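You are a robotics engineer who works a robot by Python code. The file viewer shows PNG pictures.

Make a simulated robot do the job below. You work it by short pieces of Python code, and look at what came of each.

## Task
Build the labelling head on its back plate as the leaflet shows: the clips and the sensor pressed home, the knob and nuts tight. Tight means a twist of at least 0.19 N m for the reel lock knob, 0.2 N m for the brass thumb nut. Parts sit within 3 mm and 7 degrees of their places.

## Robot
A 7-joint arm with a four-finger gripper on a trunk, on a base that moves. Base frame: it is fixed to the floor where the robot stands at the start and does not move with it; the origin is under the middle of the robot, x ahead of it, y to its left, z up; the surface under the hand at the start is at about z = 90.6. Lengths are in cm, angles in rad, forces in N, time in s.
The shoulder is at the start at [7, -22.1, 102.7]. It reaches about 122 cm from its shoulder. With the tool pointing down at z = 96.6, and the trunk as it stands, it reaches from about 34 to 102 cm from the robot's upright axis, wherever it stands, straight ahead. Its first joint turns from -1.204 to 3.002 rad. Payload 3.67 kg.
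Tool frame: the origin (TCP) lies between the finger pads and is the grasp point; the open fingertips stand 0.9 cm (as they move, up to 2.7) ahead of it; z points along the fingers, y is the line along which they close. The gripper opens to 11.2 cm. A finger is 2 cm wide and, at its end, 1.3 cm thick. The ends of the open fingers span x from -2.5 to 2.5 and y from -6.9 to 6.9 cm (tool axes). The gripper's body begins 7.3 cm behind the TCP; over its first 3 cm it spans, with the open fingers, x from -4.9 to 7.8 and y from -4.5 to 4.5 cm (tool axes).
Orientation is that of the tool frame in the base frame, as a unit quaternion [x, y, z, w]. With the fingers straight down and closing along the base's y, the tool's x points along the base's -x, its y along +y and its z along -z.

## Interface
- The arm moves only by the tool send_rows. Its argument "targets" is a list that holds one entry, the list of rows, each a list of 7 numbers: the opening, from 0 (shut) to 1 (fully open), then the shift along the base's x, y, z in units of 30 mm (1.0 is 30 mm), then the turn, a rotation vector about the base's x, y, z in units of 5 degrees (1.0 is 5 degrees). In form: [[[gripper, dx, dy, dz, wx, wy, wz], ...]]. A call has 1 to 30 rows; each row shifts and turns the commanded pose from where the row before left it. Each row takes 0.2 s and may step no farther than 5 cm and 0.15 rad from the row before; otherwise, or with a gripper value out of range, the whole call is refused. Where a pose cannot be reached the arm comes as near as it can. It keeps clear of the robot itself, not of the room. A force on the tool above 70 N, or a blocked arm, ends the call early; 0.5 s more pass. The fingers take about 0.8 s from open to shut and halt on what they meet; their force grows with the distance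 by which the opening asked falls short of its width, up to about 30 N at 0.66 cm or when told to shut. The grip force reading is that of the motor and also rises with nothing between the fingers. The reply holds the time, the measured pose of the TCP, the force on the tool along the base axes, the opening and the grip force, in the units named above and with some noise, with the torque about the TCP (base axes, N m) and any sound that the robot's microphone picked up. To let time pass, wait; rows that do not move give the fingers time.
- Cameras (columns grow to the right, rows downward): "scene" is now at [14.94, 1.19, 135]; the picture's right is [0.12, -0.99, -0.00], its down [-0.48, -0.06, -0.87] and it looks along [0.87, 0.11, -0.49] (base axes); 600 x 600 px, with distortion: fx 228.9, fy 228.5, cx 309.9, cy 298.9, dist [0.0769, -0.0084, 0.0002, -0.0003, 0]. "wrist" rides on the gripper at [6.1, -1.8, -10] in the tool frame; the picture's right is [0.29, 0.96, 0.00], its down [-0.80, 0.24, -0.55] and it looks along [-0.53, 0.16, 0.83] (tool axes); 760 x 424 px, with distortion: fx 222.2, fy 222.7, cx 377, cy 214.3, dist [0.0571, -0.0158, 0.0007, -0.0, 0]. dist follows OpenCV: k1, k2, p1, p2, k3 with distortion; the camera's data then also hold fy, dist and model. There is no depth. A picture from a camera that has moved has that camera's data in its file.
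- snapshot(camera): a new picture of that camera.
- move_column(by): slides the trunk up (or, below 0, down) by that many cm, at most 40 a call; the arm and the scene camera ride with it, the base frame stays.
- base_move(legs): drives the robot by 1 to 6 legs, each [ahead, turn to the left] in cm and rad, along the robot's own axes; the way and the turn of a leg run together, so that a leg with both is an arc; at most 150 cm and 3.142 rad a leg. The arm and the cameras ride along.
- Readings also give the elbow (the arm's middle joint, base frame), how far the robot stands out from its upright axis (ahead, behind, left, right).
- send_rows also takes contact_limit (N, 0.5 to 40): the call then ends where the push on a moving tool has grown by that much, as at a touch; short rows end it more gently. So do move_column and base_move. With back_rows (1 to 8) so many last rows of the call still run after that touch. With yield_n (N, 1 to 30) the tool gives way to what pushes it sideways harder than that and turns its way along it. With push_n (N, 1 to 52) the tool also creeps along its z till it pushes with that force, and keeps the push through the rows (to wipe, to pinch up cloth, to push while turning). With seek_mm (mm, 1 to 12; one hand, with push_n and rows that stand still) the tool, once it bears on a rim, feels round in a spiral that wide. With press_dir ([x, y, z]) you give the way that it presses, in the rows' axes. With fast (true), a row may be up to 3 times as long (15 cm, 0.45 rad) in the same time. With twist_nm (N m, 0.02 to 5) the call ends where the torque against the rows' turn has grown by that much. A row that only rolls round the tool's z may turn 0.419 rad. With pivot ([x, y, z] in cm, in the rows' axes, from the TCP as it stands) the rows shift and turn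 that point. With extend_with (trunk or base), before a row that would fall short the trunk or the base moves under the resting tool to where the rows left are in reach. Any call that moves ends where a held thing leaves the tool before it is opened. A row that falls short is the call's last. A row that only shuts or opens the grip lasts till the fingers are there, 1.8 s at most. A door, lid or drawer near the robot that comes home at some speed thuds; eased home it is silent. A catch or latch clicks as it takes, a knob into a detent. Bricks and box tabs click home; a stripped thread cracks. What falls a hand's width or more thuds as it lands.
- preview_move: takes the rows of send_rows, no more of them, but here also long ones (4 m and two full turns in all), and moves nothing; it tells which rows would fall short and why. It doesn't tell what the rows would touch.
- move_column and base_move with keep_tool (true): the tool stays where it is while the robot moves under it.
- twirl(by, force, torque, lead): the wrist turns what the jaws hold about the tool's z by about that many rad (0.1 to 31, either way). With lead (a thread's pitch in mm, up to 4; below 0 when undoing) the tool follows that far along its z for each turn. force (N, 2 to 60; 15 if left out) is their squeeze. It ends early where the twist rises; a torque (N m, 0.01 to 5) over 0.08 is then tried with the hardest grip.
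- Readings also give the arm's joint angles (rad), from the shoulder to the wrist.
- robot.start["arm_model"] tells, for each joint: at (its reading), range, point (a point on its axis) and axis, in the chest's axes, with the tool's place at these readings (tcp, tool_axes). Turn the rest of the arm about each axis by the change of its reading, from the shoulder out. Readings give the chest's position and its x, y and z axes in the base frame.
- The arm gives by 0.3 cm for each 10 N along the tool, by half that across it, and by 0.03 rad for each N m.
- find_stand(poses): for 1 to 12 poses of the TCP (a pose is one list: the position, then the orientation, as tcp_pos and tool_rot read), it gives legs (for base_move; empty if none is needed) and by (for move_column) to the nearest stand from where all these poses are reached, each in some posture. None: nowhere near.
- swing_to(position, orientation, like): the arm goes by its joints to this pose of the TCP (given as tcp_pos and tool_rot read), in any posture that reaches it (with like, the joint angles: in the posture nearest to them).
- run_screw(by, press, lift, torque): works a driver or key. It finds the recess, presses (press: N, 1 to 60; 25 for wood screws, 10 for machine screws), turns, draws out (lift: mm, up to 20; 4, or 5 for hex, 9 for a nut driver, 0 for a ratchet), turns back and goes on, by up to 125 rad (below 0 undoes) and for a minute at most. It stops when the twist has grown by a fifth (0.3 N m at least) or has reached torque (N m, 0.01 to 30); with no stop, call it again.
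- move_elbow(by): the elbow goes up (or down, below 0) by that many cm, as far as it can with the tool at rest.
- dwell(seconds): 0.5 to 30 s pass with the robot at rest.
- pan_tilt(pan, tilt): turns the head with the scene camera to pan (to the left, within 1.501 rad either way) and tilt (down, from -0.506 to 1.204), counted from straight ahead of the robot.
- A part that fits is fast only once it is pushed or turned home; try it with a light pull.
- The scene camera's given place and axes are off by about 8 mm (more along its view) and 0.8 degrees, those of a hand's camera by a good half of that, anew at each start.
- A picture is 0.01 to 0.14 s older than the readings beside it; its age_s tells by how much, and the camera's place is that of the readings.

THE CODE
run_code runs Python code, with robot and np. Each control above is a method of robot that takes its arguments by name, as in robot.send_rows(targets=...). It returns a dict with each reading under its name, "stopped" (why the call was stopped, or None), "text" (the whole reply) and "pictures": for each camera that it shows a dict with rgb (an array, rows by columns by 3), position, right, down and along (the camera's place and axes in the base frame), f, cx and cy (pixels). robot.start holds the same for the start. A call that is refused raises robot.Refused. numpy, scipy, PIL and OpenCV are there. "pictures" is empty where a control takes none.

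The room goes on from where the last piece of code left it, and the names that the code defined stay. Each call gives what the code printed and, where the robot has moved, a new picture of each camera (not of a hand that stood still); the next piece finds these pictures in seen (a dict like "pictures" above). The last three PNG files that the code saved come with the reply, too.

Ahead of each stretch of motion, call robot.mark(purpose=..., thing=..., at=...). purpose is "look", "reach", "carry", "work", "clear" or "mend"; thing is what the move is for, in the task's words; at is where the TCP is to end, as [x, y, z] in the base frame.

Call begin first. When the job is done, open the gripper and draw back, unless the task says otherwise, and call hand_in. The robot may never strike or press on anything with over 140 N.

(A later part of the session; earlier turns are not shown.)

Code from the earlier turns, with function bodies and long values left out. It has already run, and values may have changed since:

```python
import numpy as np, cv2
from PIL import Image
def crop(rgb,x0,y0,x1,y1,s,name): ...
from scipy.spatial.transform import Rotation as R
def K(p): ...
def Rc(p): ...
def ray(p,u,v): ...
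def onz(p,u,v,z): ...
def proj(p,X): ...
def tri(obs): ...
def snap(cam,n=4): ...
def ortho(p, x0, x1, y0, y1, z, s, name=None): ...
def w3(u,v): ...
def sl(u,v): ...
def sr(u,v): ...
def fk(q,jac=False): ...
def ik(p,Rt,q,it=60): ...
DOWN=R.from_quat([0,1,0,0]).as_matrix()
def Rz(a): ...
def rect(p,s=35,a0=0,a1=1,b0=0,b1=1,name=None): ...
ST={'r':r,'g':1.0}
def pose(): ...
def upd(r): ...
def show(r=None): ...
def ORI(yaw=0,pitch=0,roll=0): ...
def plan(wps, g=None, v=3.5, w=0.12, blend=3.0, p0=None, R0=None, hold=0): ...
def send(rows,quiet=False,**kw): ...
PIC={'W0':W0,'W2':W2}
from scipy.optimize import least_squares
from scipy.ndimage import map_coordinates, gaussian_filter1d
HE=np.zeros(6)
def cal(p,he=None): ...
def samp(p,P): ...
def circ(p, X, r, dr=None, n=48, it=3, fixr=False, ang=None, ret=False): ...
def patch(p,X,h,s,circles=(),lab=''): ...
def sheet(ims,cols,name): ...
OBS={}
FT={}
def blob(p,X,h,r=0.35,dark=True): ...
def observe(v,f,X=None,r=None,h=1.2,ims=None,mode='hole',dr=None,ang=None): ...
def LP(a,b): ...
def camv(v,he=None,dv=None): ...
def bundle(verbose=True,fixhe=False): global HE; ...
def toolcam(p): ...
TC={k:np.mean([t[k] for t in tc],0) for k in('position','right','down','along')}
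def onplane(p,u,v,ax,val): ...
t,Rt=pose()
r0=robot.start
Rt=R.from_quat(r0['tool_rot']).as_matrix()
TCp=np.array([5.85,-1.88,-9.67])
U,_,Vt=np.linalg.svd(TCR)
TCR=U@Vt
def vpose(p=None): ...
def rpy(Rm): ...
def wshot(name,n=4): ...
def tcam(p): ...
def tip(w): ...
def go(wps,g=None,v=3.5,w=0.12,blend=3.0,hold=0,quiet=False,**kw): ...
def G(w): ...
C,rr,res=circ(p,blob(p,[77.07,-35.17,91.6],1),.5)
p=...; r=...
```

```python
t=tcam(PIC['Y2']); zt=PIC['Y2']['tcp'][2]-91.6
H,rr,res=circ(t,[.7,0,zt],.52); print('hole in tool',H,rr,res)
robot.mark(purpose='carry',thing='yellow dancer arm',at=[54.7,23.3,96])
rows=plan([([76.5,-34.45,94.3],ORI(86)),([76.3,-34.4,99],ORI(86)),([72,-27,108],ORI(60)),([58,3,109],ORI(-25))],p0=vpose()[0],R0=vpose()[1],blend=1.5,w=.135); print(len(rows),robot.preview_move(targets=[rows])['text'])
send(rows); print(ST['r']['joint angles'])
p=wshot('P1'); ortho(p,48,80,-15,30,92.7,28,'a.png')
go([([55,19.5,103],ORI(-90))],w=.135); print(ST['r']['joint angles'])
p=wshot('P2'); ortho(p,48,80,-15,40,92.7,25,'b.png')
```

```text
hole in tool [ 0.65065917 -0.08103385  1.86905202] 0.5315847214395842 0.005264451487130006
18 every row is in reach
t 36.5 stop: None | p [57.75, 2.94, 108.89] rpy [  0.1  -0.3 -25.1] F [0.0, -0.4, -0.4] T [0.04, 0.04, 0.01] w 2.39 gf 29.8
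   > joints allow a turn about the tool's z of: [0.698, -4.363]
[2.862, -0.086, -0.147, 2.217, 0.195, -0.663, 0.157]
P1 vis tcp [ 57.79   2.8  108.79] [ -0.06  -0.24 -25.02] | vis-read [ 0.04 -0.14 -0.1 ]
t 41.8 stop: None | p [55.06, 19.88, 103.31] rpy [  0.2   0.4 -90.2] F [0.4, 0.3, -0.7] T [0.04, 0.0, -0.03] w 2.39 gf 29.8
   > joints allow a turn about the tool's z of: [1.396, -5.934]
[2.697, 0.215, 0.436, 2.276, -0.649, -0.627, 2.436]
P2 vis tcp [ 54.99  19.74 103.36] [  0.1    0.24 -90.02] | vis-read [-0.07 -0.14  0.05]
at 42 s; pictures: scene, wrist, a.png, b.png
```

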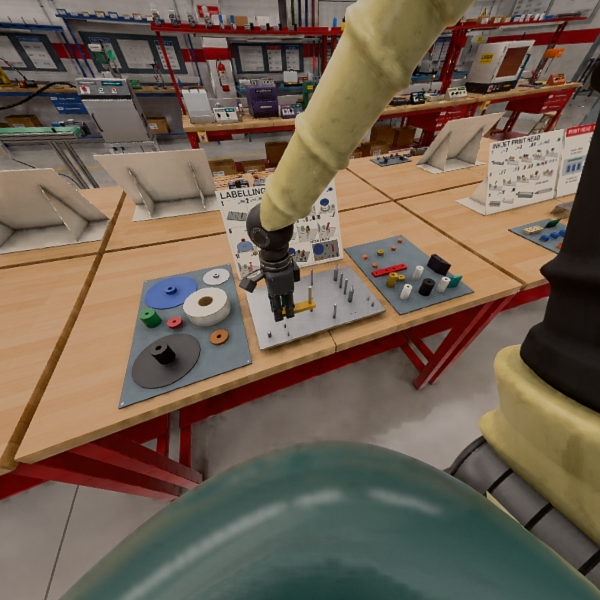

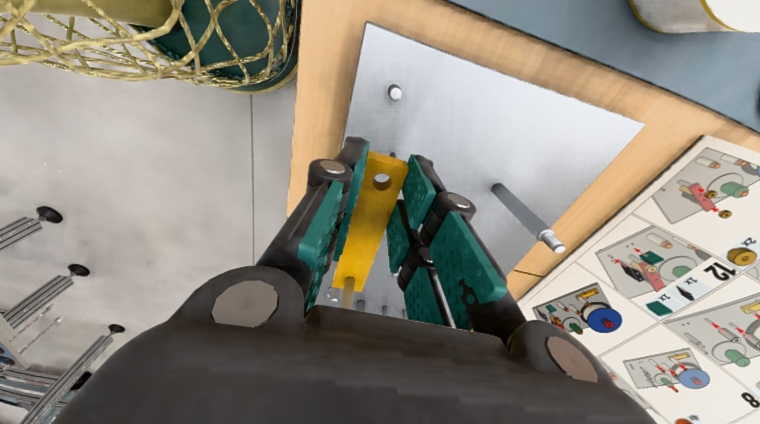

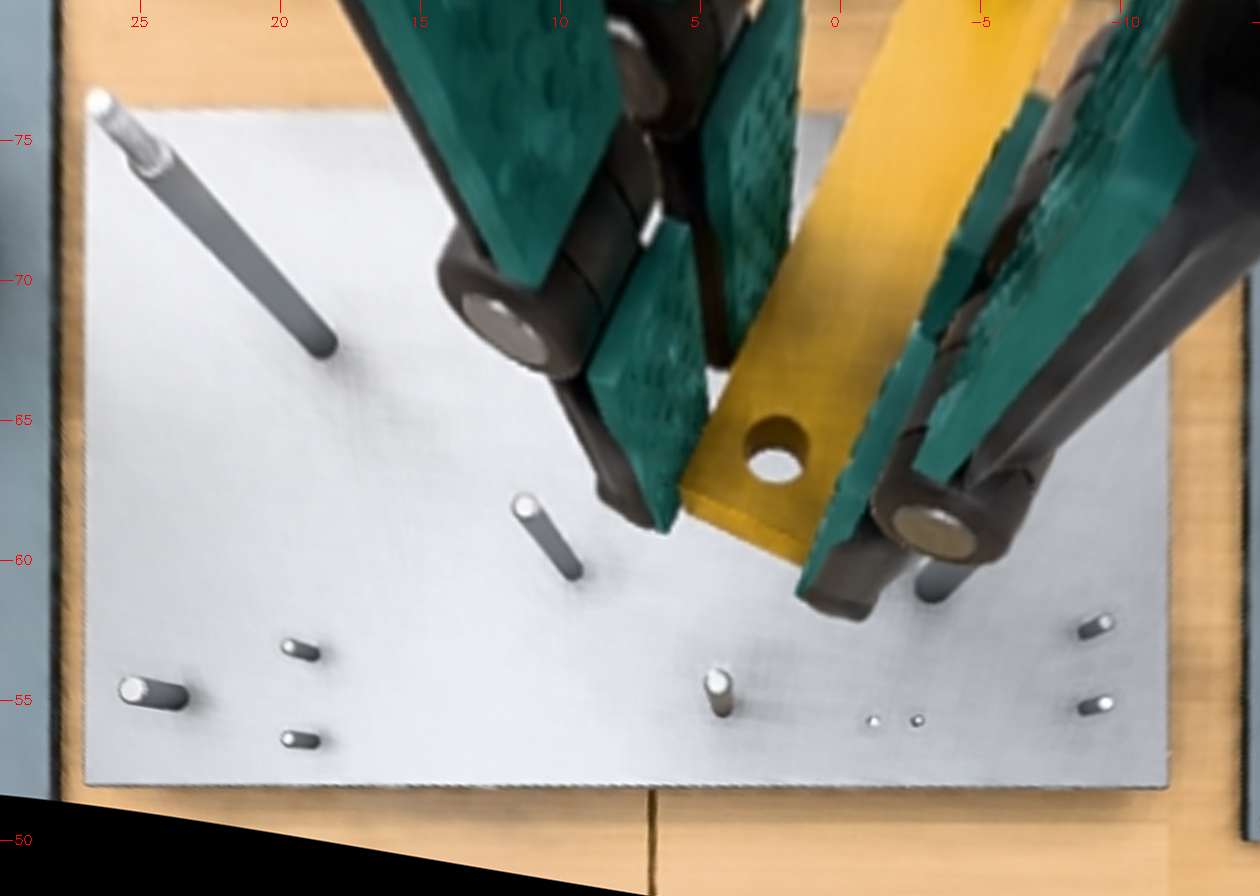

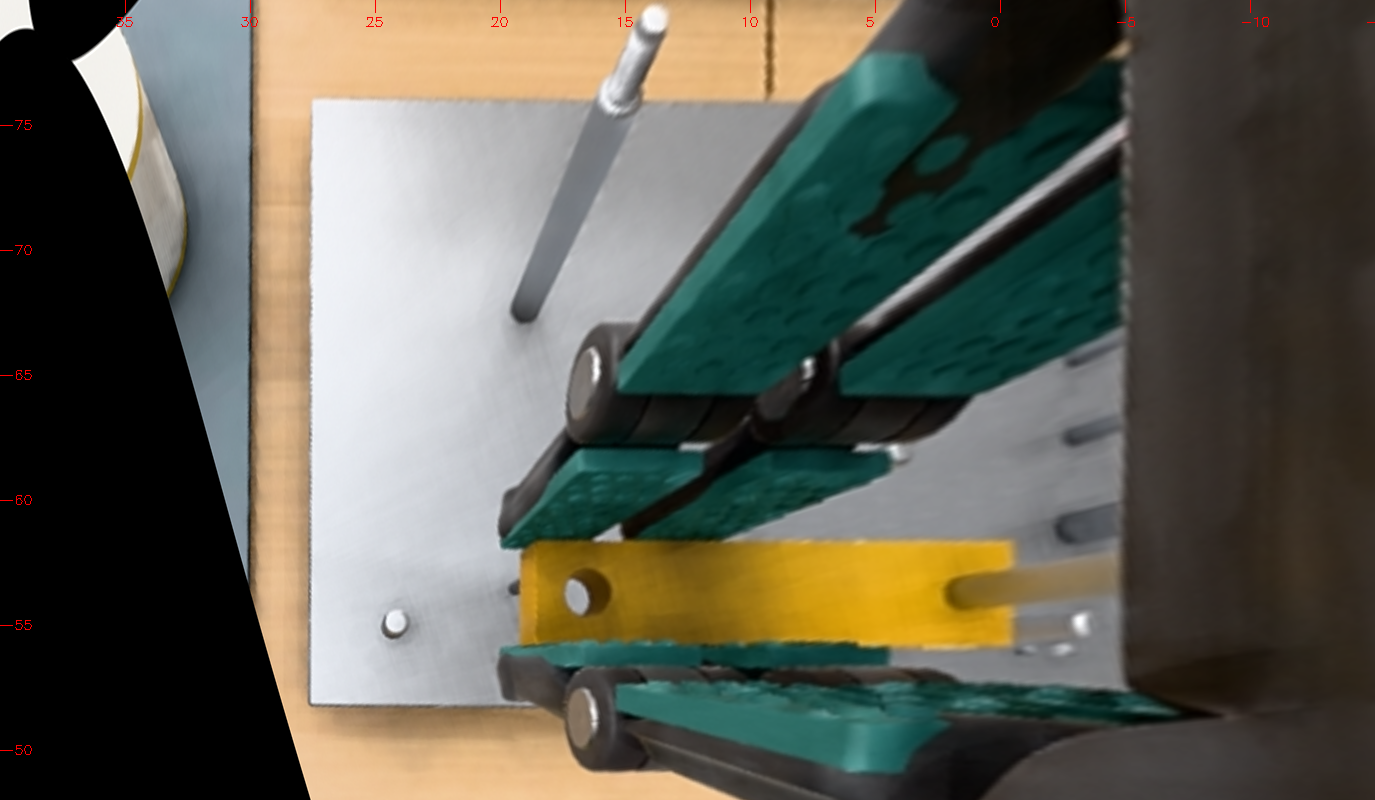

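```python
def sampuv(p,uv):
    im=p['rgb'].astype(float)
    return np.stack([map_coordinates(im[...,c],[uv[...,1],uv[...,0]],order=3,mode='nearest') for c in range(3)],-1)
def outline(p,x,y,r,z0,za,zb,base=True):
    c=np.array([x,y]); d=c-p['position'][:2]; D=np.linalg.norm(d); a0=np.arctan2(-d[1],-d[0]); ht=np.arccos(min(r/D,1))
    A=[];Z=[]
    for s in(-1,1):
        for z in np.linspace(za,zb,8): A.append(a0+s*ht);Z.append(z)
    if base:
        for a in np.linspace(-ht,ht,12)[1:-1]: A.append(a0+a);Z.append(z0)
    A=np.array(A);N=np.stack([np.cos(A),np.sin(A),0*A],1);P=np.stack([x+r*np.cos(A),y+r*np.sin(A),Z],1)
    T=np.stack([-np.sin(A),np.cos(A),0*A],1); T[:16]=[0,0,1]
    uv=proj(p,P); t=proj(p,P+.01*T)-uv; t/=np.linalg.norm(t,axis=1)[:,None]+1e-9; n=np.stack([-t[:,1],t[:,0]],1)
    n*=np.sign(((proj(p,P+.01*N)-uv)*n).sum(1))[:,None]; return uv,n
def pinfit(vs,x,y,r,z0,h,fixz=False,ims=None,lab='',base=True,rng=(2.5,1.8,1.2),lo=.1):
    ps=[camv(v) for v in vs]; th=np.array([x,y,r,z0],float)
    for w in rng:
        E=[]
        for p in ps:
            uv,n=outline(p,*th,z0+lo,z0+h,base); s=np.linspace(-w,w,25); I=sampuv(p,uv[:,None]+n[:,None]*s[None,:,None]).mean(2)
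            g=gaussian_filter1d(I,1.2,axis=1,order=1,mode='nearest'); j=g.argmax(1); wt=np.clip(g.max(1)/(s[1]-s[0])/25,0,1)*((j>0)&(j<24))
            E.append((uv+n*s[j][:,None],n,wt))
        def fun(t):
            t=t.copy()
            if fixz: t[3]=z0
            return np.concatenate([((outline(p,*t,z0+lo,z0+h,base)[0]-e)*n).sum(1)*wt for p,(e,n,wt) in zip(ps,E)])
        s=least_squares(fun,th,loss='soft_l1',f_scale=.2); th=s.x
        if fixz: th[3]=z0
    if ims is not None:
        for v,p in zip(vs,ps):
            uv=outline(p,*th,z0+lo,z0+h,base)[0]; c=(uv.max(0)+uv.min(0))/2; hh=max(12,(uv.max(0)-uv.min(0)).max()/2+7); sc=68/hh
            M=np.array([[sc,0,68-sc*c[0]],[0,sc,68-sc*c[1]]]); im=cv2.warpAffine(p['rgb'],M,(136,136),flags=cv2.INTER_CUBIC)
            for u in uv: cv2.circle(im,tuple(np.round(M@np.r_[u,1]).astype(int).tolist()),1,(0,255,0),-1)
            cv2.putText(im,lab+' '+v,(2,12),0,.42,(255,0,255),1); ims.append(im)
    return th,np.sqrt(np.mean(s.fun**2))
PIN={}
ims=[]
for nm,(x,y,r,h,vs) in {'pivot':(55.1,24.25,.5,1.3,['P1','P2','W2','W0']),'spindle':(68.1,18.9,.6,5.5,['P1','P2','W2','W0']),'stopA':(56.8,19.3,.28,1,['P1','W2','W0']),'stopB':(53.5,19.3,.28,1,['P1','W2','W0']),
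 'g1':(59.8,9.7,.4,4,['P1','W2','W0']),'g2':(54.9,4.3,.4,3.5,['P1','R1','W0']),'take':(71.3,5.3,.4,4,['W2','W0']),'postF':(59.3,-3.6,.7,3,['R1','W0','P2']),'postB':(70.5,-3.6,.7,1,['R1','W0']),
 'peA':(57.4,-8.9,.28,1,['P1','R1','W0']),'peB':(54.6,-8.9,.28,1,['P1','R1','W0'])}.items():
    th,e=pinfit(vs,x,y,r,92.0,h,ims=ims,lab=nm); PIN[nm]=th; print(nm,th.round(2),round(e,2))
sheet(ims,10,'a.png')
crop(PIC['P2']['rgb'],340,50,460,200,7,'b.png')
```

```text
pivot [55.13 24.17  0.54 92.27] 0.64
spindle [68.12 18.83  0.59 92.12] 0.65
stopA [56.96 19.82  0.31 91.14] 0.39
stopB [53.66 19.9   0.31 90.98] 0.5
g1 [60.11  9.91  0.4  92.38] 0.26
g2 [55.17  4.31  0.41 92.57] 0.34
take [71.57  5.35  0.38 92.41] 0.12
postF [59.59 -3.31  0.66 92.39] 0.24
postB [70.76 -3.28  0.66 92.31] 0.12
peA [57.54 -8.95  0.29 92.32] 0.4
peB [54.76 -8.88  0.28 92.41] 0.36
at 42 s; pictures: a.png, b.png
```

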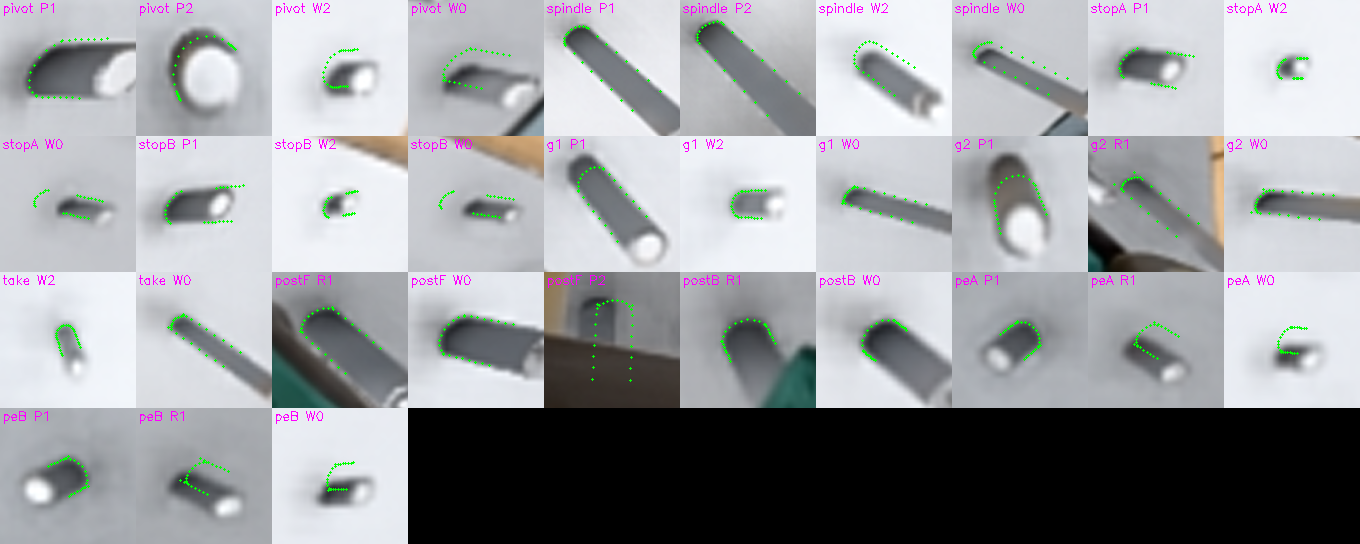

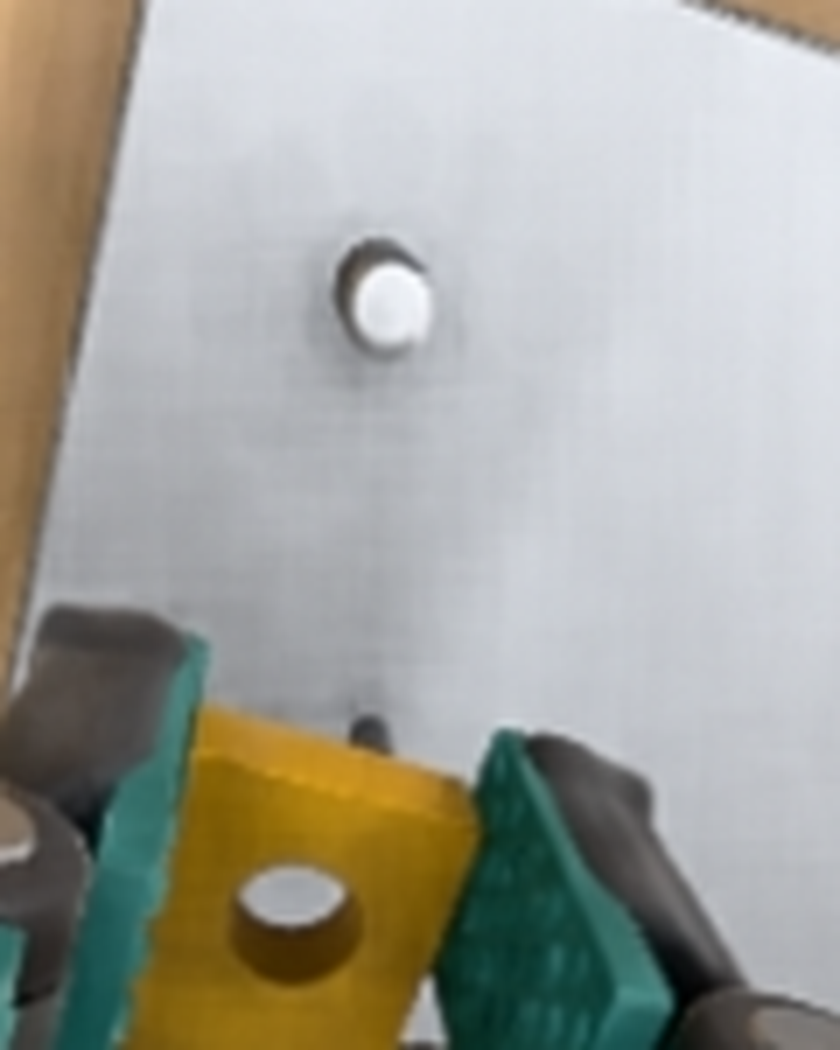

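```python
def edge(p,A,B,w=.5,n=14,sign=0):
    A=np.array(A,float);B=np.array(B,float);d=(B-A)/np.linalg.norm(B-A);nn=np.array([-d[1],d[0],0])
    for k in range(2):
        C=A+(B-A)*np.linspace(0,1,n)[:,None]; s=np.linspace(-w,w,41); I=samp(p,C[:,None]+nn*s[None,:,None])
        g=gaussian_filter1d(I,1.5,axis=1,order=1,mode='nearest'); Gm=np.linalg.norm(g,axis=2) if sign==0 else sign*g.mean(2)
        j=np.clip(Gm.argmax(1),1,39);i=np.arange(n);den=Gm[i,j-1]-2*Gm[i,j]+Gm[i,j+1]; o=s[j]+np.clip(.5*(Gm[i,j-1]-Gm[i,j+1])/np.where(den<-1e-9,den,-1e9),-1,1)*(s[1]-s[0])
        tt=np.linspace(0,1,n); f=least_squares(lambda x:x[0]*(1-tt)+x[1]*tt-o,[np.median(o)]*2,loss='cauchy',f_scale=.02).x
        A=A+nn*f[0];B=B+nn*f[1];w=max(w*.5,.2)
    return A,B
def corner(p,X,d1,d2,L=3,w=.8):
    X=np.array(X,float);d1=np.array(d1,float);d2=np.array(d2,float)
    a,b=edge(p,X+d1*.9,X+d1*L,w);c,d=edge(p,X+d2*.9,X+d2*L,w)
    s=np.linalg.solve(np.c_[(b-a)[:2],(c-d)[:2]],(c-a)[:2]); return a+(b-a)*s[0]
CO={'FL':([51.9,27.6,92.3],[1,0,0],[0,-1,0],['P1','P2','W2']),'BL':([76.4,27.5,92.3],[-1,0,0],[0,-1,0],['P1','P2','W2']),'FR':([51.9,-11.9,92.3],[1,0,0],[0,1,0],['P1','R1','W0']),'BR':([76.4,-11.9,92.3],[-1,0,0],[0,1,0],['R1','W0','W2'])}
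ims=[]
for f,(X,d1,d2,vs) in CO.items():
    for v in vs:
        p=camv(v); C=corner(p,X,d1,d2,4); OBS[v,f]=proj(p,C)[0]; FT[f]=(np.array(X),0); ims.append(patch(p,X,1.8,38,[(C,.1)],v+' '+f))
tops={'pivot':([55.15,24.15,94.2],.42,['P1','P2','W2','W0']),'stopA':([56.9,19.3,93.7],.25,['P1','W2','W0']),'stopB':([53.6,19.3,93.7],.25,['P1','W2','W0']),'g1':([60.1,9.9,98],.35,['P1','W2','W0']),'g2':([55.15,4.3,98],.35,['P1','W2','W0']),
'peA':([57.6,-8.9,93.7],.25,['P1','R1','W0']),'peB':([54.8,-8.9,93.7],.25,['P1','R1','W0']),'spindle':([68.1,18.85,100.7],.35,['P1','P2','W2']),'sA':([54.4,-1.2,92.7],.17,['P1','R1']),'sB':([54.4,-2.8,92.7],.17,['P1','R1'])}
for f,(X,r,vs) in tops.items():
    for v in vs: observe(v,f,X,r,h=1.0 if f[0]!='s' or len(f)>2 else .6,ims=ims,mode='bright',dr=.18)
for f in 'cl4 pe1 pe2'.split(): observe('Y1',f,ims=ims,mode='hole' if f[0]=='p' else 'edge',ang=None) if f!='cl4' else None
for v in('R2','Y1'): observe(v,'yh',[77.05,-35.17,91.6],.52,ims=ims)
for v in('Y1','Y2'): observe(v,'wh2',[62.3,-31.4,95.55],.4,ims=ims)
sheet(ims,10,'a.png')
```

```text
at 42 s; pictures: a.png
```

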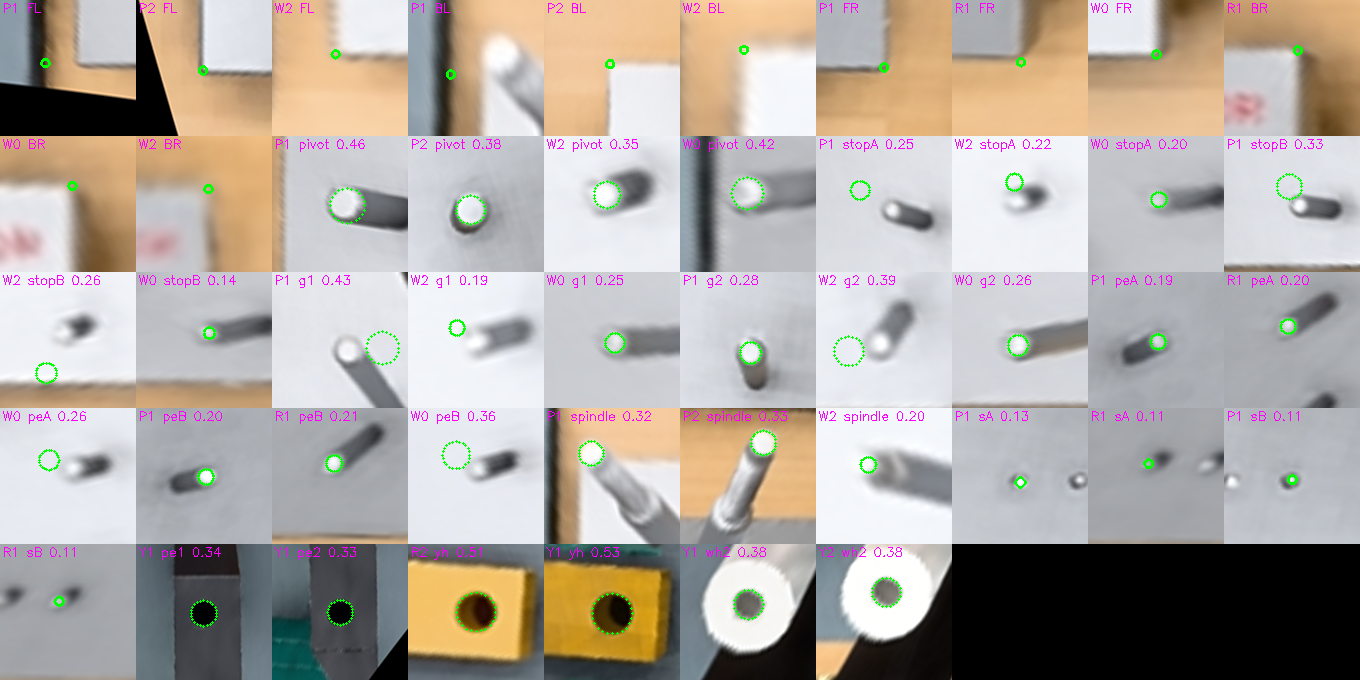

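```python
def hint(v,f,X,px,py,s=68/1.8):
    a,b=px%136,py%136; C=np.array([X[0]+(68-b-.5)/s,X[1]+(68-a-.5)/s,X[2]]); OBS[v,f]=proj(cal(PIC[v]),C)[0]
for v,f,px,py in [('P1','stopA',892,210),('W2','stopA',1016,201),('P1','stopB',1299,206),('W2','stopB',63,332),('P1','g1',347,350),('W2','g1',477,343),('W2','g2',880,345),('W0','peA',74,467),('W0','peB',477,468),('P1','pivot',344,203)]:
    hint(v,f,tops[f][0],px,py)
OBS.pop(('W2','spindle'));OBS.pop(('P1','BL'))
def blue(p):
    q=dict(p); im=p['rgb'].astype(float); g=(im[...,2]-im[...,0]+100).clip(0,255); q['rgb']=np.stack([im[...,2]]*3,-1); return q
ims=[]
for f,(X,d1,d2,vs) in CO.items():
    for v in vs:
        if (v,f) not in OBS: continue
        p=camv(v); X0=np.array(X,float)
        if (v,f)==('P1','FL'): X0[1]-=.3
        C=corner(blue(p),X0,d1,d2,4,w=.45); OBS[v,f]=proj(p,C)[0]; ims.append(patch(p,X,1.8,38,[(C,.1)],v+' '+f))
sheet(ims,11,'a.png')
for f in list(FT):
    o=[(camv(v),*OBS[v,ff]) for v,ff in OBS if ff==f]
    if len(o)>1 and f[0]!='L': FT[f]=(tri(o)[0],FT[f][1])
bundle()
```

```text
HE deg [ 0.14 -0.14  0.4 ] +- [0.05 0.05 0.05] cm [-0.076  0.314  0.054] +- [0.033 0.059 0.045]
LA 89 med 0.03 dv [ 0.07 -0.01  0.04] [-0.011  0.058  0.016] []
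LB 79 med 0.04 dv [-0.06  0.01 -0.04] [ 0.011 -0.069 -0.021] []
P1 12 med 0.12 dv [ 0.06 -0.04 -0.01] [0.025 0.016 0.026] [('spindle', np.float64(1.1))]
P2 4 med 0.05 dv [-0.01  0.03 -0.02] [-0.007 -0.006 -0.014] []
R1 61 med 0.11 dv [0.04 0.06 0.09] [-0.045  0.001  0.013] []
R2 12 med 0.11 dv [ 0.02 -0.05  0.01] [0.019 0.023 0.01 ] []
W0 26 med 0.15 dv [-0.2  -0.09  0.05] [0.03  0.204 0.125] []
W2 140 med 0.07 dv [-0.05  0.03 -0.09] [ 0.003 -0.011 -0.022] []
Y1 4 med 0.05 dv [ 0.   -0.03 -0.01] [ 0.017 -0.    -0.018] [('wh2', np.float64(1.9))]
Y2 1 med 0.13 dv [0.01 0.02 0.03] [-0.012 -0.012  0.01 ] []
br1 [ 69.31 -19.6   91.75] [0.03 0.04 0.09] 4
br2 [ 69.32 -23.8   91.79] [0.03 0.03 0.1 ] 4
br3 [ 69.32 -27.03  91.81] [0.03 0.03 0.1 ] 4
br4 [ 69.33 -30.76  91.79] [0.03 0.03 0.1 ] 4
nutA [ 63.55 -25.88  92.52] [0.04 0.03 0.09] 4
nutB [ 79.91 -27.84  92.53] [0.05 0.03 0.14] 3
brass [ 62.56 -21.07  95.7 ] [0.03 0.03 0.09] 4
wh1 [ 55.83 -21.87  95.71] [0.05 0.04 0.12] 2
wh2 [ 62.26 -31.39  95.67] [0.05 0.04 0.08] 3
pe1 [ 66.18 -41.01  95.86] [0.05 0.03 0.09] 3
pe2 [ 63.4  -41.06  95.87] [0.05 0.03 0.09] 3
cl1 [ 73.79 -21.65  91.95] [0.03 0.04 0.1 ] 4
cl2 [ 80.08 -21.14  91.78] [0.05 0.04 0.13] 3
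cl3 [ 80.95 -34.81  91.9 ] [0.05 0.04 0.16] 3
cl4 [ 84.96 -40.71  91.83] [0.03 0.04 0.11] 4
m1 [ 88.98 -16.98  90.73] [0.03 0.03 0.09] 4
m3 [ 50.63 -17.    90.76] [0.06 0.05 0.14] 2
FL [51.89 27.75 92.41] [0.04 0.04 0.11] 3
BL [76.56 27.74 92.61] [0.09 0.04 0.12] 2
FR [ 51.93 -11.91  92.37] [0.03 0.04 0.09] 3
BR [ 76.66 -11.98  92.46] [0.04 0.05 0.12] 3
pivot [55.08 24.37 94.36] [0.03 0.03 0.1 ] 4
stopA [56.68 19.39 93.87] [0.03 0.06 0.12] 3
stopB [53.46 19.45 93.8 ] [0.03 0.06 0.12] 3
g1 [59.77  9.87 98.37] [0.03 0.04 0.1 ] 3
g2 [54.78  4.39 98.39] [0.02 0.04 0.1 ] 3
peA [57.61 -8.84 93.93] [0.03 0.04 0.09] 3
peB [54.8  -8.82 94.  ] [0.03 0.04 0.09] 3
spindle [ 68.08  19.01 101.76] [0.04 0.03 0.08] 2
sA [54.24 -1.07 92.88] [0.03 0.04 0.1 ] 2
sB [54.3  -2.65 92.99] [0.03 0.04 0.09] 2
yh [ 77.   -35.54  92.67] [0.04 0.17 0.45] 2
at 42 s; pictures: a.png
```

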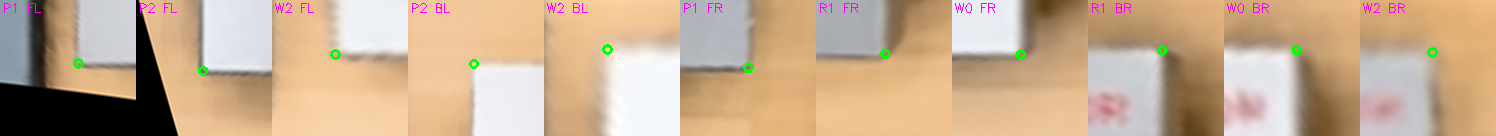

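```python
tcs=[]
for v in('W0','W2','LA','LB','R1','R2'):
    p=PIC[v]
    if v=='W0': p['tcp']=np.array(robot.start['tcp_pos']);p['Rt']=R.from_quat(robot.start['tool_rot']).as_matrix()
    tcs.append((p['Rt'].T@(p['position']-p['tcp']),p['Rt'].T@Rc(p)))
Np=np.mean([t[0] for t in tcs],0); U,_,Vt=np.linalg.svd(np.mean([t[1] for t in tcs],0)); NR=U@Vt
def setTC():
    global TCp,TCR
    TCp=Np+NR@HE[3:]; TCR=NR@R.from_rotvec(HE[:3]).as_matrix(); print('TC',TCp.round(3))
setTC(); print(Np)
t=tcam(PIC['R1'])
cs=[((1300,313),2.5,5.6),((1222,432),.5,5.6),((1188,485),-.5,5.6),((1127,578),-2.5,5.6),((412,55),2.5,-5.6),((413,215),.5,-5.6),((405,290),-.5,-5.6),((403,415),-2.5,-5.6)]
for z in(.6,.9):
    print(z,np.array([onplane(t,170+(u+.5)/4-.5,110+(v+.5)/4-.5,2,z)[:2] for (u,v),x,y in cs]).round(2).tolist())
cs=[(748,500),(700,587),(683,630),(645,697),(387,395)]
for z in(1.9,2.2): print(z,np.array([onplane(t,200+(u+.5)/3-.5,(v+.5)/3-.5,2,z)[:2] for u,v in cs]).round(2).tolist())
for v in('Y2','P1','P2'):
    print(v,[circ(tcam(PIC[v]),[.65,0,z],.52)[:2] for z in (1.55,1.7)])
print(vpose(PIC['Y2'])[0],vpose()[0],rpy(vpose()[1]),pose()[0])
t=tcam(PIC['P2'])
for y in(-1.2,1.2): print(edge(t,[1.3,y,1.65],[-8.5,y,1.65],.3))
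```

```text
TC [ 5.863 -1.878 -9.996]
[ 6.16389291 -1.88817423 -9.8664237 ]
0.6 [[2.46, 5.57], [0.5, 5.58], [-0.5, 5.59], [-2.46, 5.58], [2.48, -5.67], [0.58, -5.62], [-0.48, -5.68], [-2.47, -5.65]]
0.9 [[2.36, 5.78], [0.34, 5.79], [-0.68, 5.8], [-2.7, 5.79], [2.38, -5.78], [0.43, -5.72], [-0.66, -5.79], [-2.71, -5.76]]
1.9 [[2.52, 3.33], [0.59, 3.24], [-0.46, 3.33], [-2.35, 3.22], [2.49, -3.43]]
2.2 [[2.43, 3.46], [0.45, 3.37], [-0.62, 3.46], [-2.55, 3.35], [2.41, -3.47]]
Y2 [(array([ 0.71149465, -0.07717003,  1.55      ]), np.float64(0.5305840493555919)), (array([ 0.6445645 , -0.05377559,  1.7       ]), np.float64(0.5374874501117509))]
P1 [(array([ 0.71036936, -0.07016846,  1.55      ]), np.float64(0.5324234802360113)), (array([ 0.64343519, -0.04667248,  1.7       ]), np.float64(0.5393590936248459))]
P2 [(array([ 0.71641931, -0.06090562,  1.55      ]), np.float64(0.5271575215027738)), (array([ 0.64955539, -0.03731625,  1.7       ]), np.float64(0.5340159356084664))]
[ 77.01548657 -34.46911035  93.48711639] [ 55.08902357  19.77164748 103.37546567] [  0.13881325   0.21176343 -90.02850779] [ 55.06  19.88 103.31]
(array([ 1.3       , -1.18790826,  1.65      ]), array([-8.5       , -1.23332644,  1.65      ]))
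(array([1.3       , 1.14437126, 1.65      ]), array([-8.5       ,  1.16572735,  1.65      ]))
at 42 s; pictures: none, as the robot has not moved
```

```python
def over(pin,H,Rm,z): 
    o=Rm@np.array(H); return np.array([pin[0]-o[0],pin[1]-o[1],z])
Rm=ORI(-90); T=over(FT['pivot'][0],[.625,-.04,2.75],Rm,97.7); print(T)
go([(T+[0,0,1.5],Rm),(T,Rm)],v=2,blend=1,hold=2)
p=wshot('P3'); crop(p['rgb'],330,120,450,220,8,'a.png')
```

```text
[55.12256952 23.74917212 97.7       ]
t 43.4 stop: None | p [55.08, 23.67, 97.54] rpy [  0.2   0.  -90.1] F [-1.1, -1.5, -1.1] T [0.04, 0.01, -0.01] w 2.39 gf 29.9
   > mean force: [-0.16, 0.27, -1.17]
   > joints allow a turn about the tool's z of: [1.222, -6.109]
P3 vis tcp [55.08 23.58 97.53] [ 5.000e-02 -1.300e-01 -9.002e+01] | vis-read [ 0.   -0.09 -0.01]
at 43 s; pictures: scene, wrist, a.png
```

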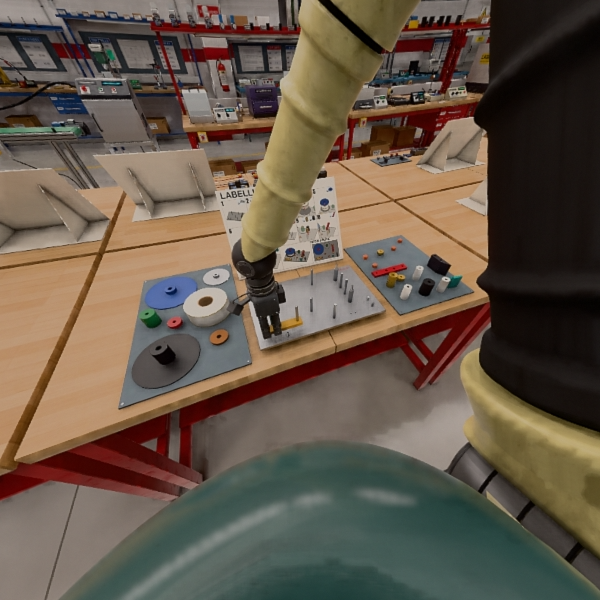

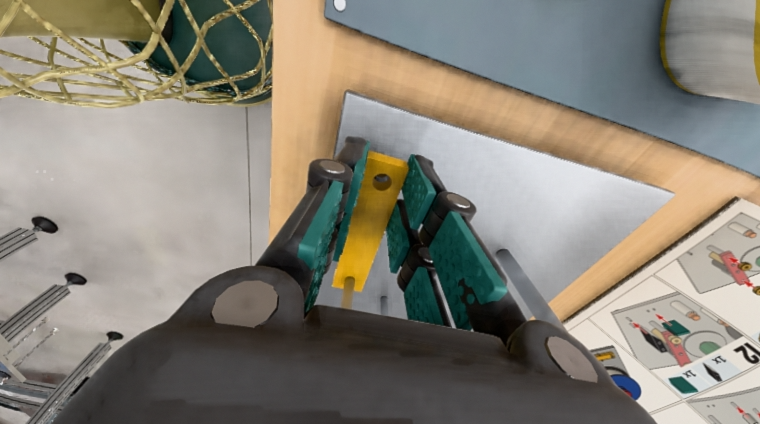

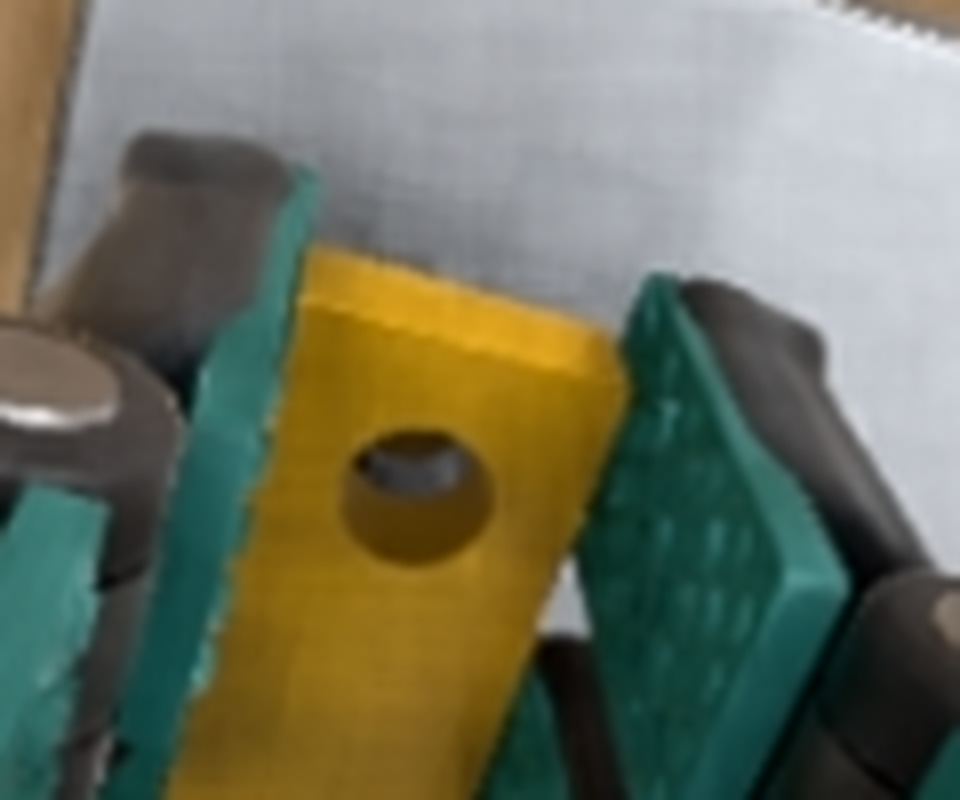

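```python
def vp():
    t,Rt=vpose(); print('vis',t.round(2),rpy(Rt).round(2)); return t,Rt
def down(T,z,lim=4,step=.4,first=None,g=None):
    t,Rt=vpose(); g=ST['g'] if g is None else g; d=np.array(T[:2])-t[:2]
    rows=[[g,d[0]/3,d[1]/3,0,0,0,0]] if np.linalg.norm(d)>.025 else []
    n=max(1,int(np.ceil((t[2]-z)/step))); rows+=[[g,0,0,(z-t[2])/n/3,0,0,0]]*n
    r=send([[float(x) for x in a] for a in rows],contact_limit=lim); vp(); return r
r=down(T,95.05,4,.3)
p=wshot('P4'); crop(p['rgb'],300,120,480,320,5,'a.png')
```

```text
t 44.7 stop: stopped in row 4: the force on the tool changed by as much as was asked; the commanded pose now lies on the row's line, as far along as the tool got | p [55.2, 23.67, 97.23] rpy [  0.2  -0.1 -90.1] F [0.4, -0.7, -1.2] T [0.06, -0.01, -0.02] w 2.39 gf 29.4
   > joints allow a turn about the tool's z of: [1.222, -6.109]
   > stopped in row 4: the force on the tool changed by as much as was asked; the commanded pose now lies on the row's line, as far along as the tool got
vis [55.08 23.73 97.21] [ 4.000e-02 -7.000e-02 -9.005e+01]
P4 vis tcp [55.08 23.73 97.21] [ 4.000e-02 -7.000e-02 -9.005e+01] | vis-read [-0.12  0.06 -0.02]
at 45 s; pictures: scene, wrist, a.png
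```

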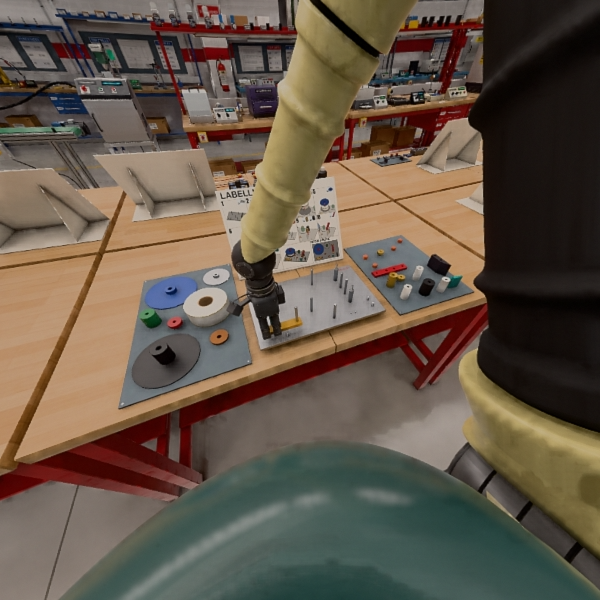

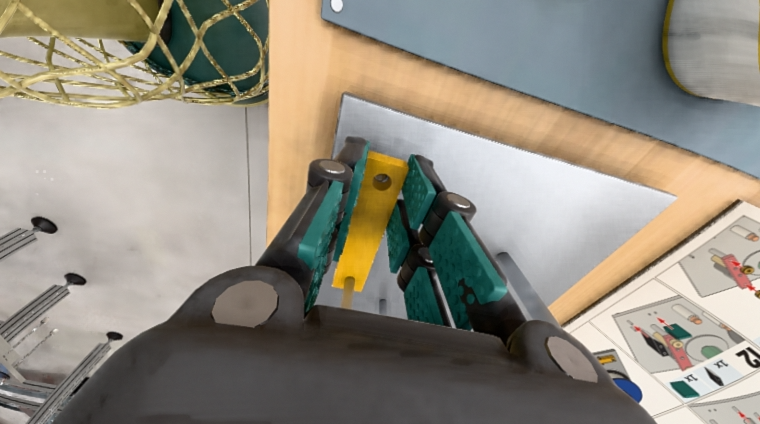

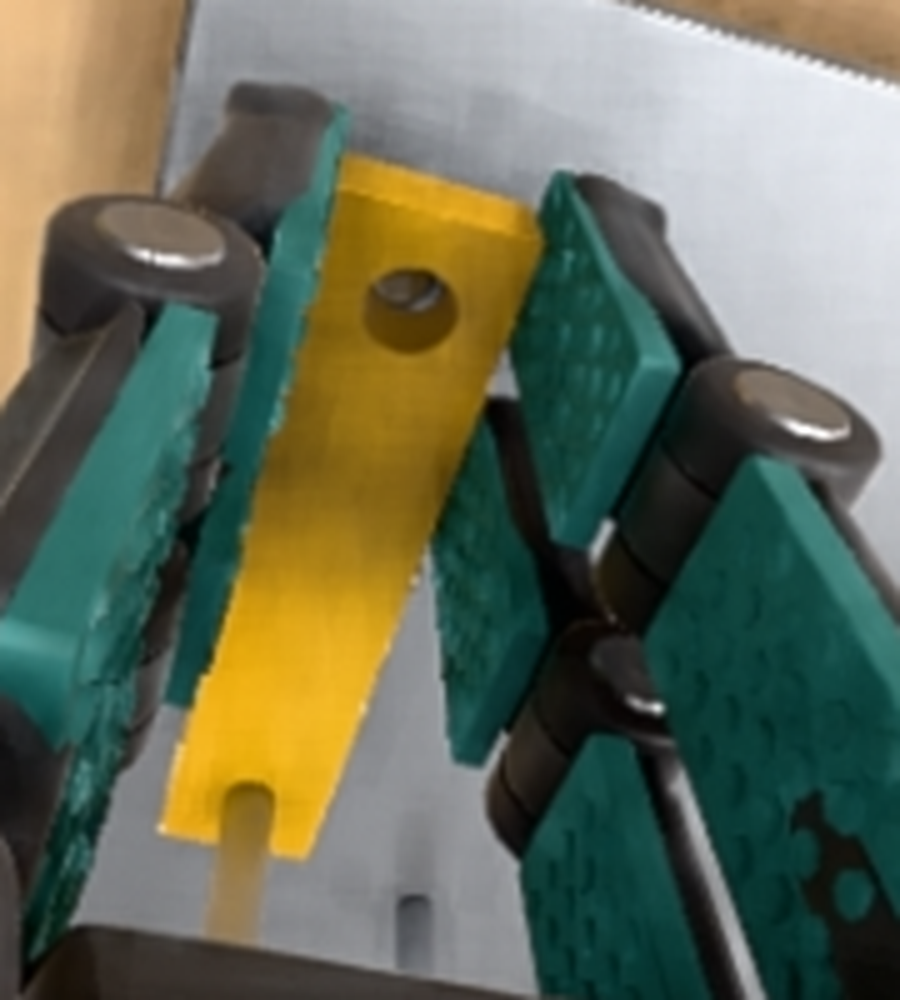

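```python
ims=[]
for v in('P2','P3','P4'):
    p=cal(PIC[v]); C=corner(blue(p),FT['FL'][0],[1,0,0],[0,-1,0],4,w=.4); print(v,C.round(3),FT['FL'][0].round(3))
    if v!='P2':
        X=FT['pivot'][0]; Hh=PIC[v]['tcp']+PIC[v]['Rt']@[.625,-.04,2.75]; print(Hh)
        ims.append(patch(p,X,1.2,250,[(X,.4),(X,.5)],v))
sheet(ims,2,'a.png')
p=cal(PIC['P2']); X=FT['pivot'][0]; Image.fromarray(patch(p,X,1.2,250,[(X,.4),(X,.5)],v)).save('b.png')
print([circ(tcam(PIC[v]),[.65,0,1.75],.52)[:2] for v in('P3','P4')])
```

```text
P2 [51.898 27.758 92.409] [51.891 27.751 92.409]
P3 [51.878 27.655 92.409] [51.891 27.751 92.409]
[55.04698676 24.20103183 94.77811825]
P4 [51.794 27.706 92.409] [51.891 27.751 92.409]
[55.04350078 24.35489035 94.46149012]
[(array([ 0.63089046, -0.03257549,  1.75      ]), np.float64(0.5446326508431774)), (array([ 0.63192675, -0.03374994,  1.75      ]), np.float64(0.5429982037781327))]
at 45 s; pictures: a.png, b.png
```

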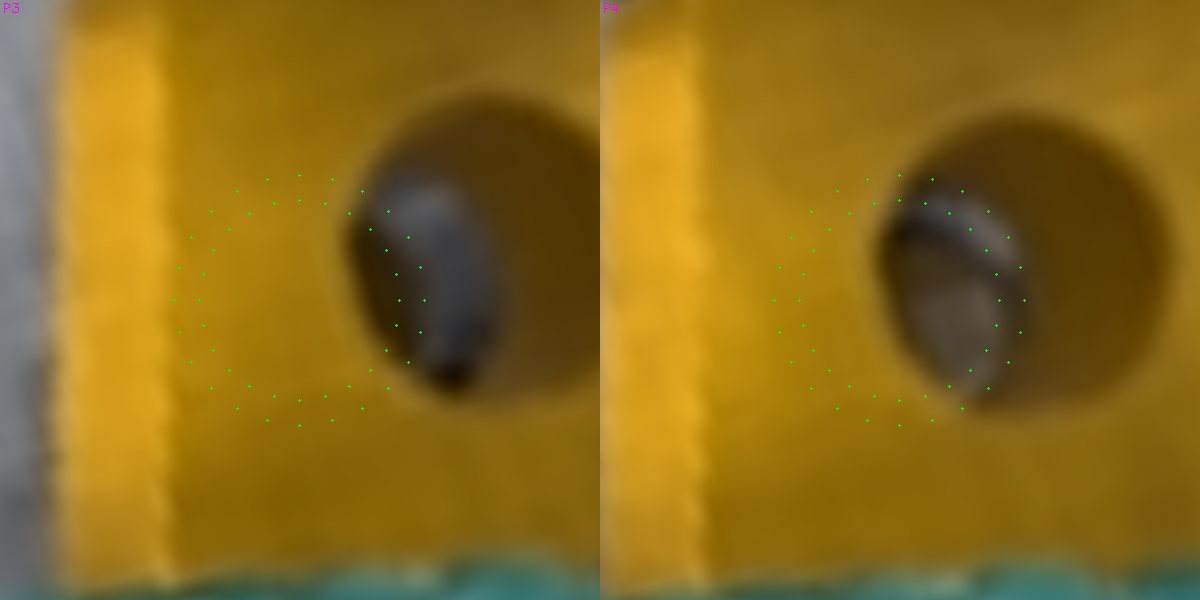

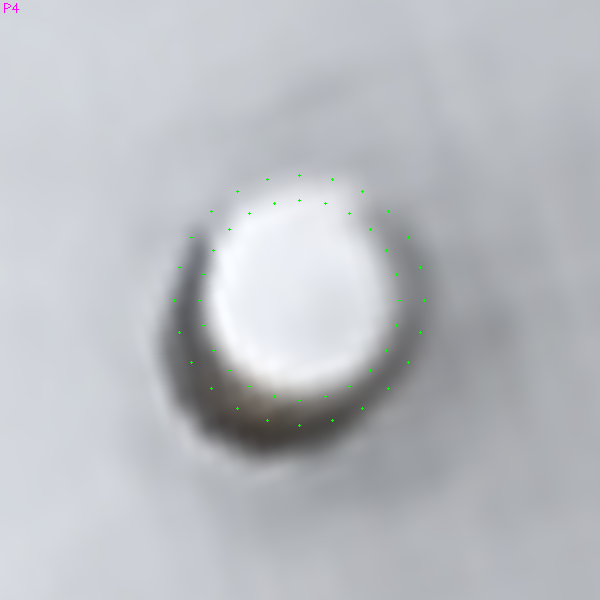

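```python
g=0.
rows=[[g,-.08/3,-.025/3,0,0,0,0]]+[[g,0,0,-.15/3,0,0,0]]*3+[[g,0,0,-.3/3,0,0,0]]*6
r=send(rows,contact_limit=7); vp()
p=wshot('P5'); crop(p['rgb'],300,120,480,320,5,'a.png')
```

```text
t 47.5 stop: stopped in row 10: the force on the tool changed by as much as was asked; the commanded pose now lies on the row's line, as far along as the tool got | p [55.05, 23.75, 95.27] rpy [  0.2  -0.2 -90.1] F [1.0, -3.4, -0.3] T [0.02, -0.06, 0.01] w 2.39 gf 29.7
   > joints allow a turn about the tool's z of: [1.222, -6.109]
   > stopped in row 10: the force on the tool changed by as much as was asked; the commanded pose now lies on the row's line, as far along as the tool got
vis [55.02 23.71 95.32] [ 1.000e-02 -3.600e-01 -9.009e+01]
P5 vis tcp [55.02 23.71 95.32] [ 1.000e-02 -3.600e-01 -9.009e+01] | vis-read [-0.03 -0.04  0.05]
at 47 s; pictures: scene, wrist, a.png
```

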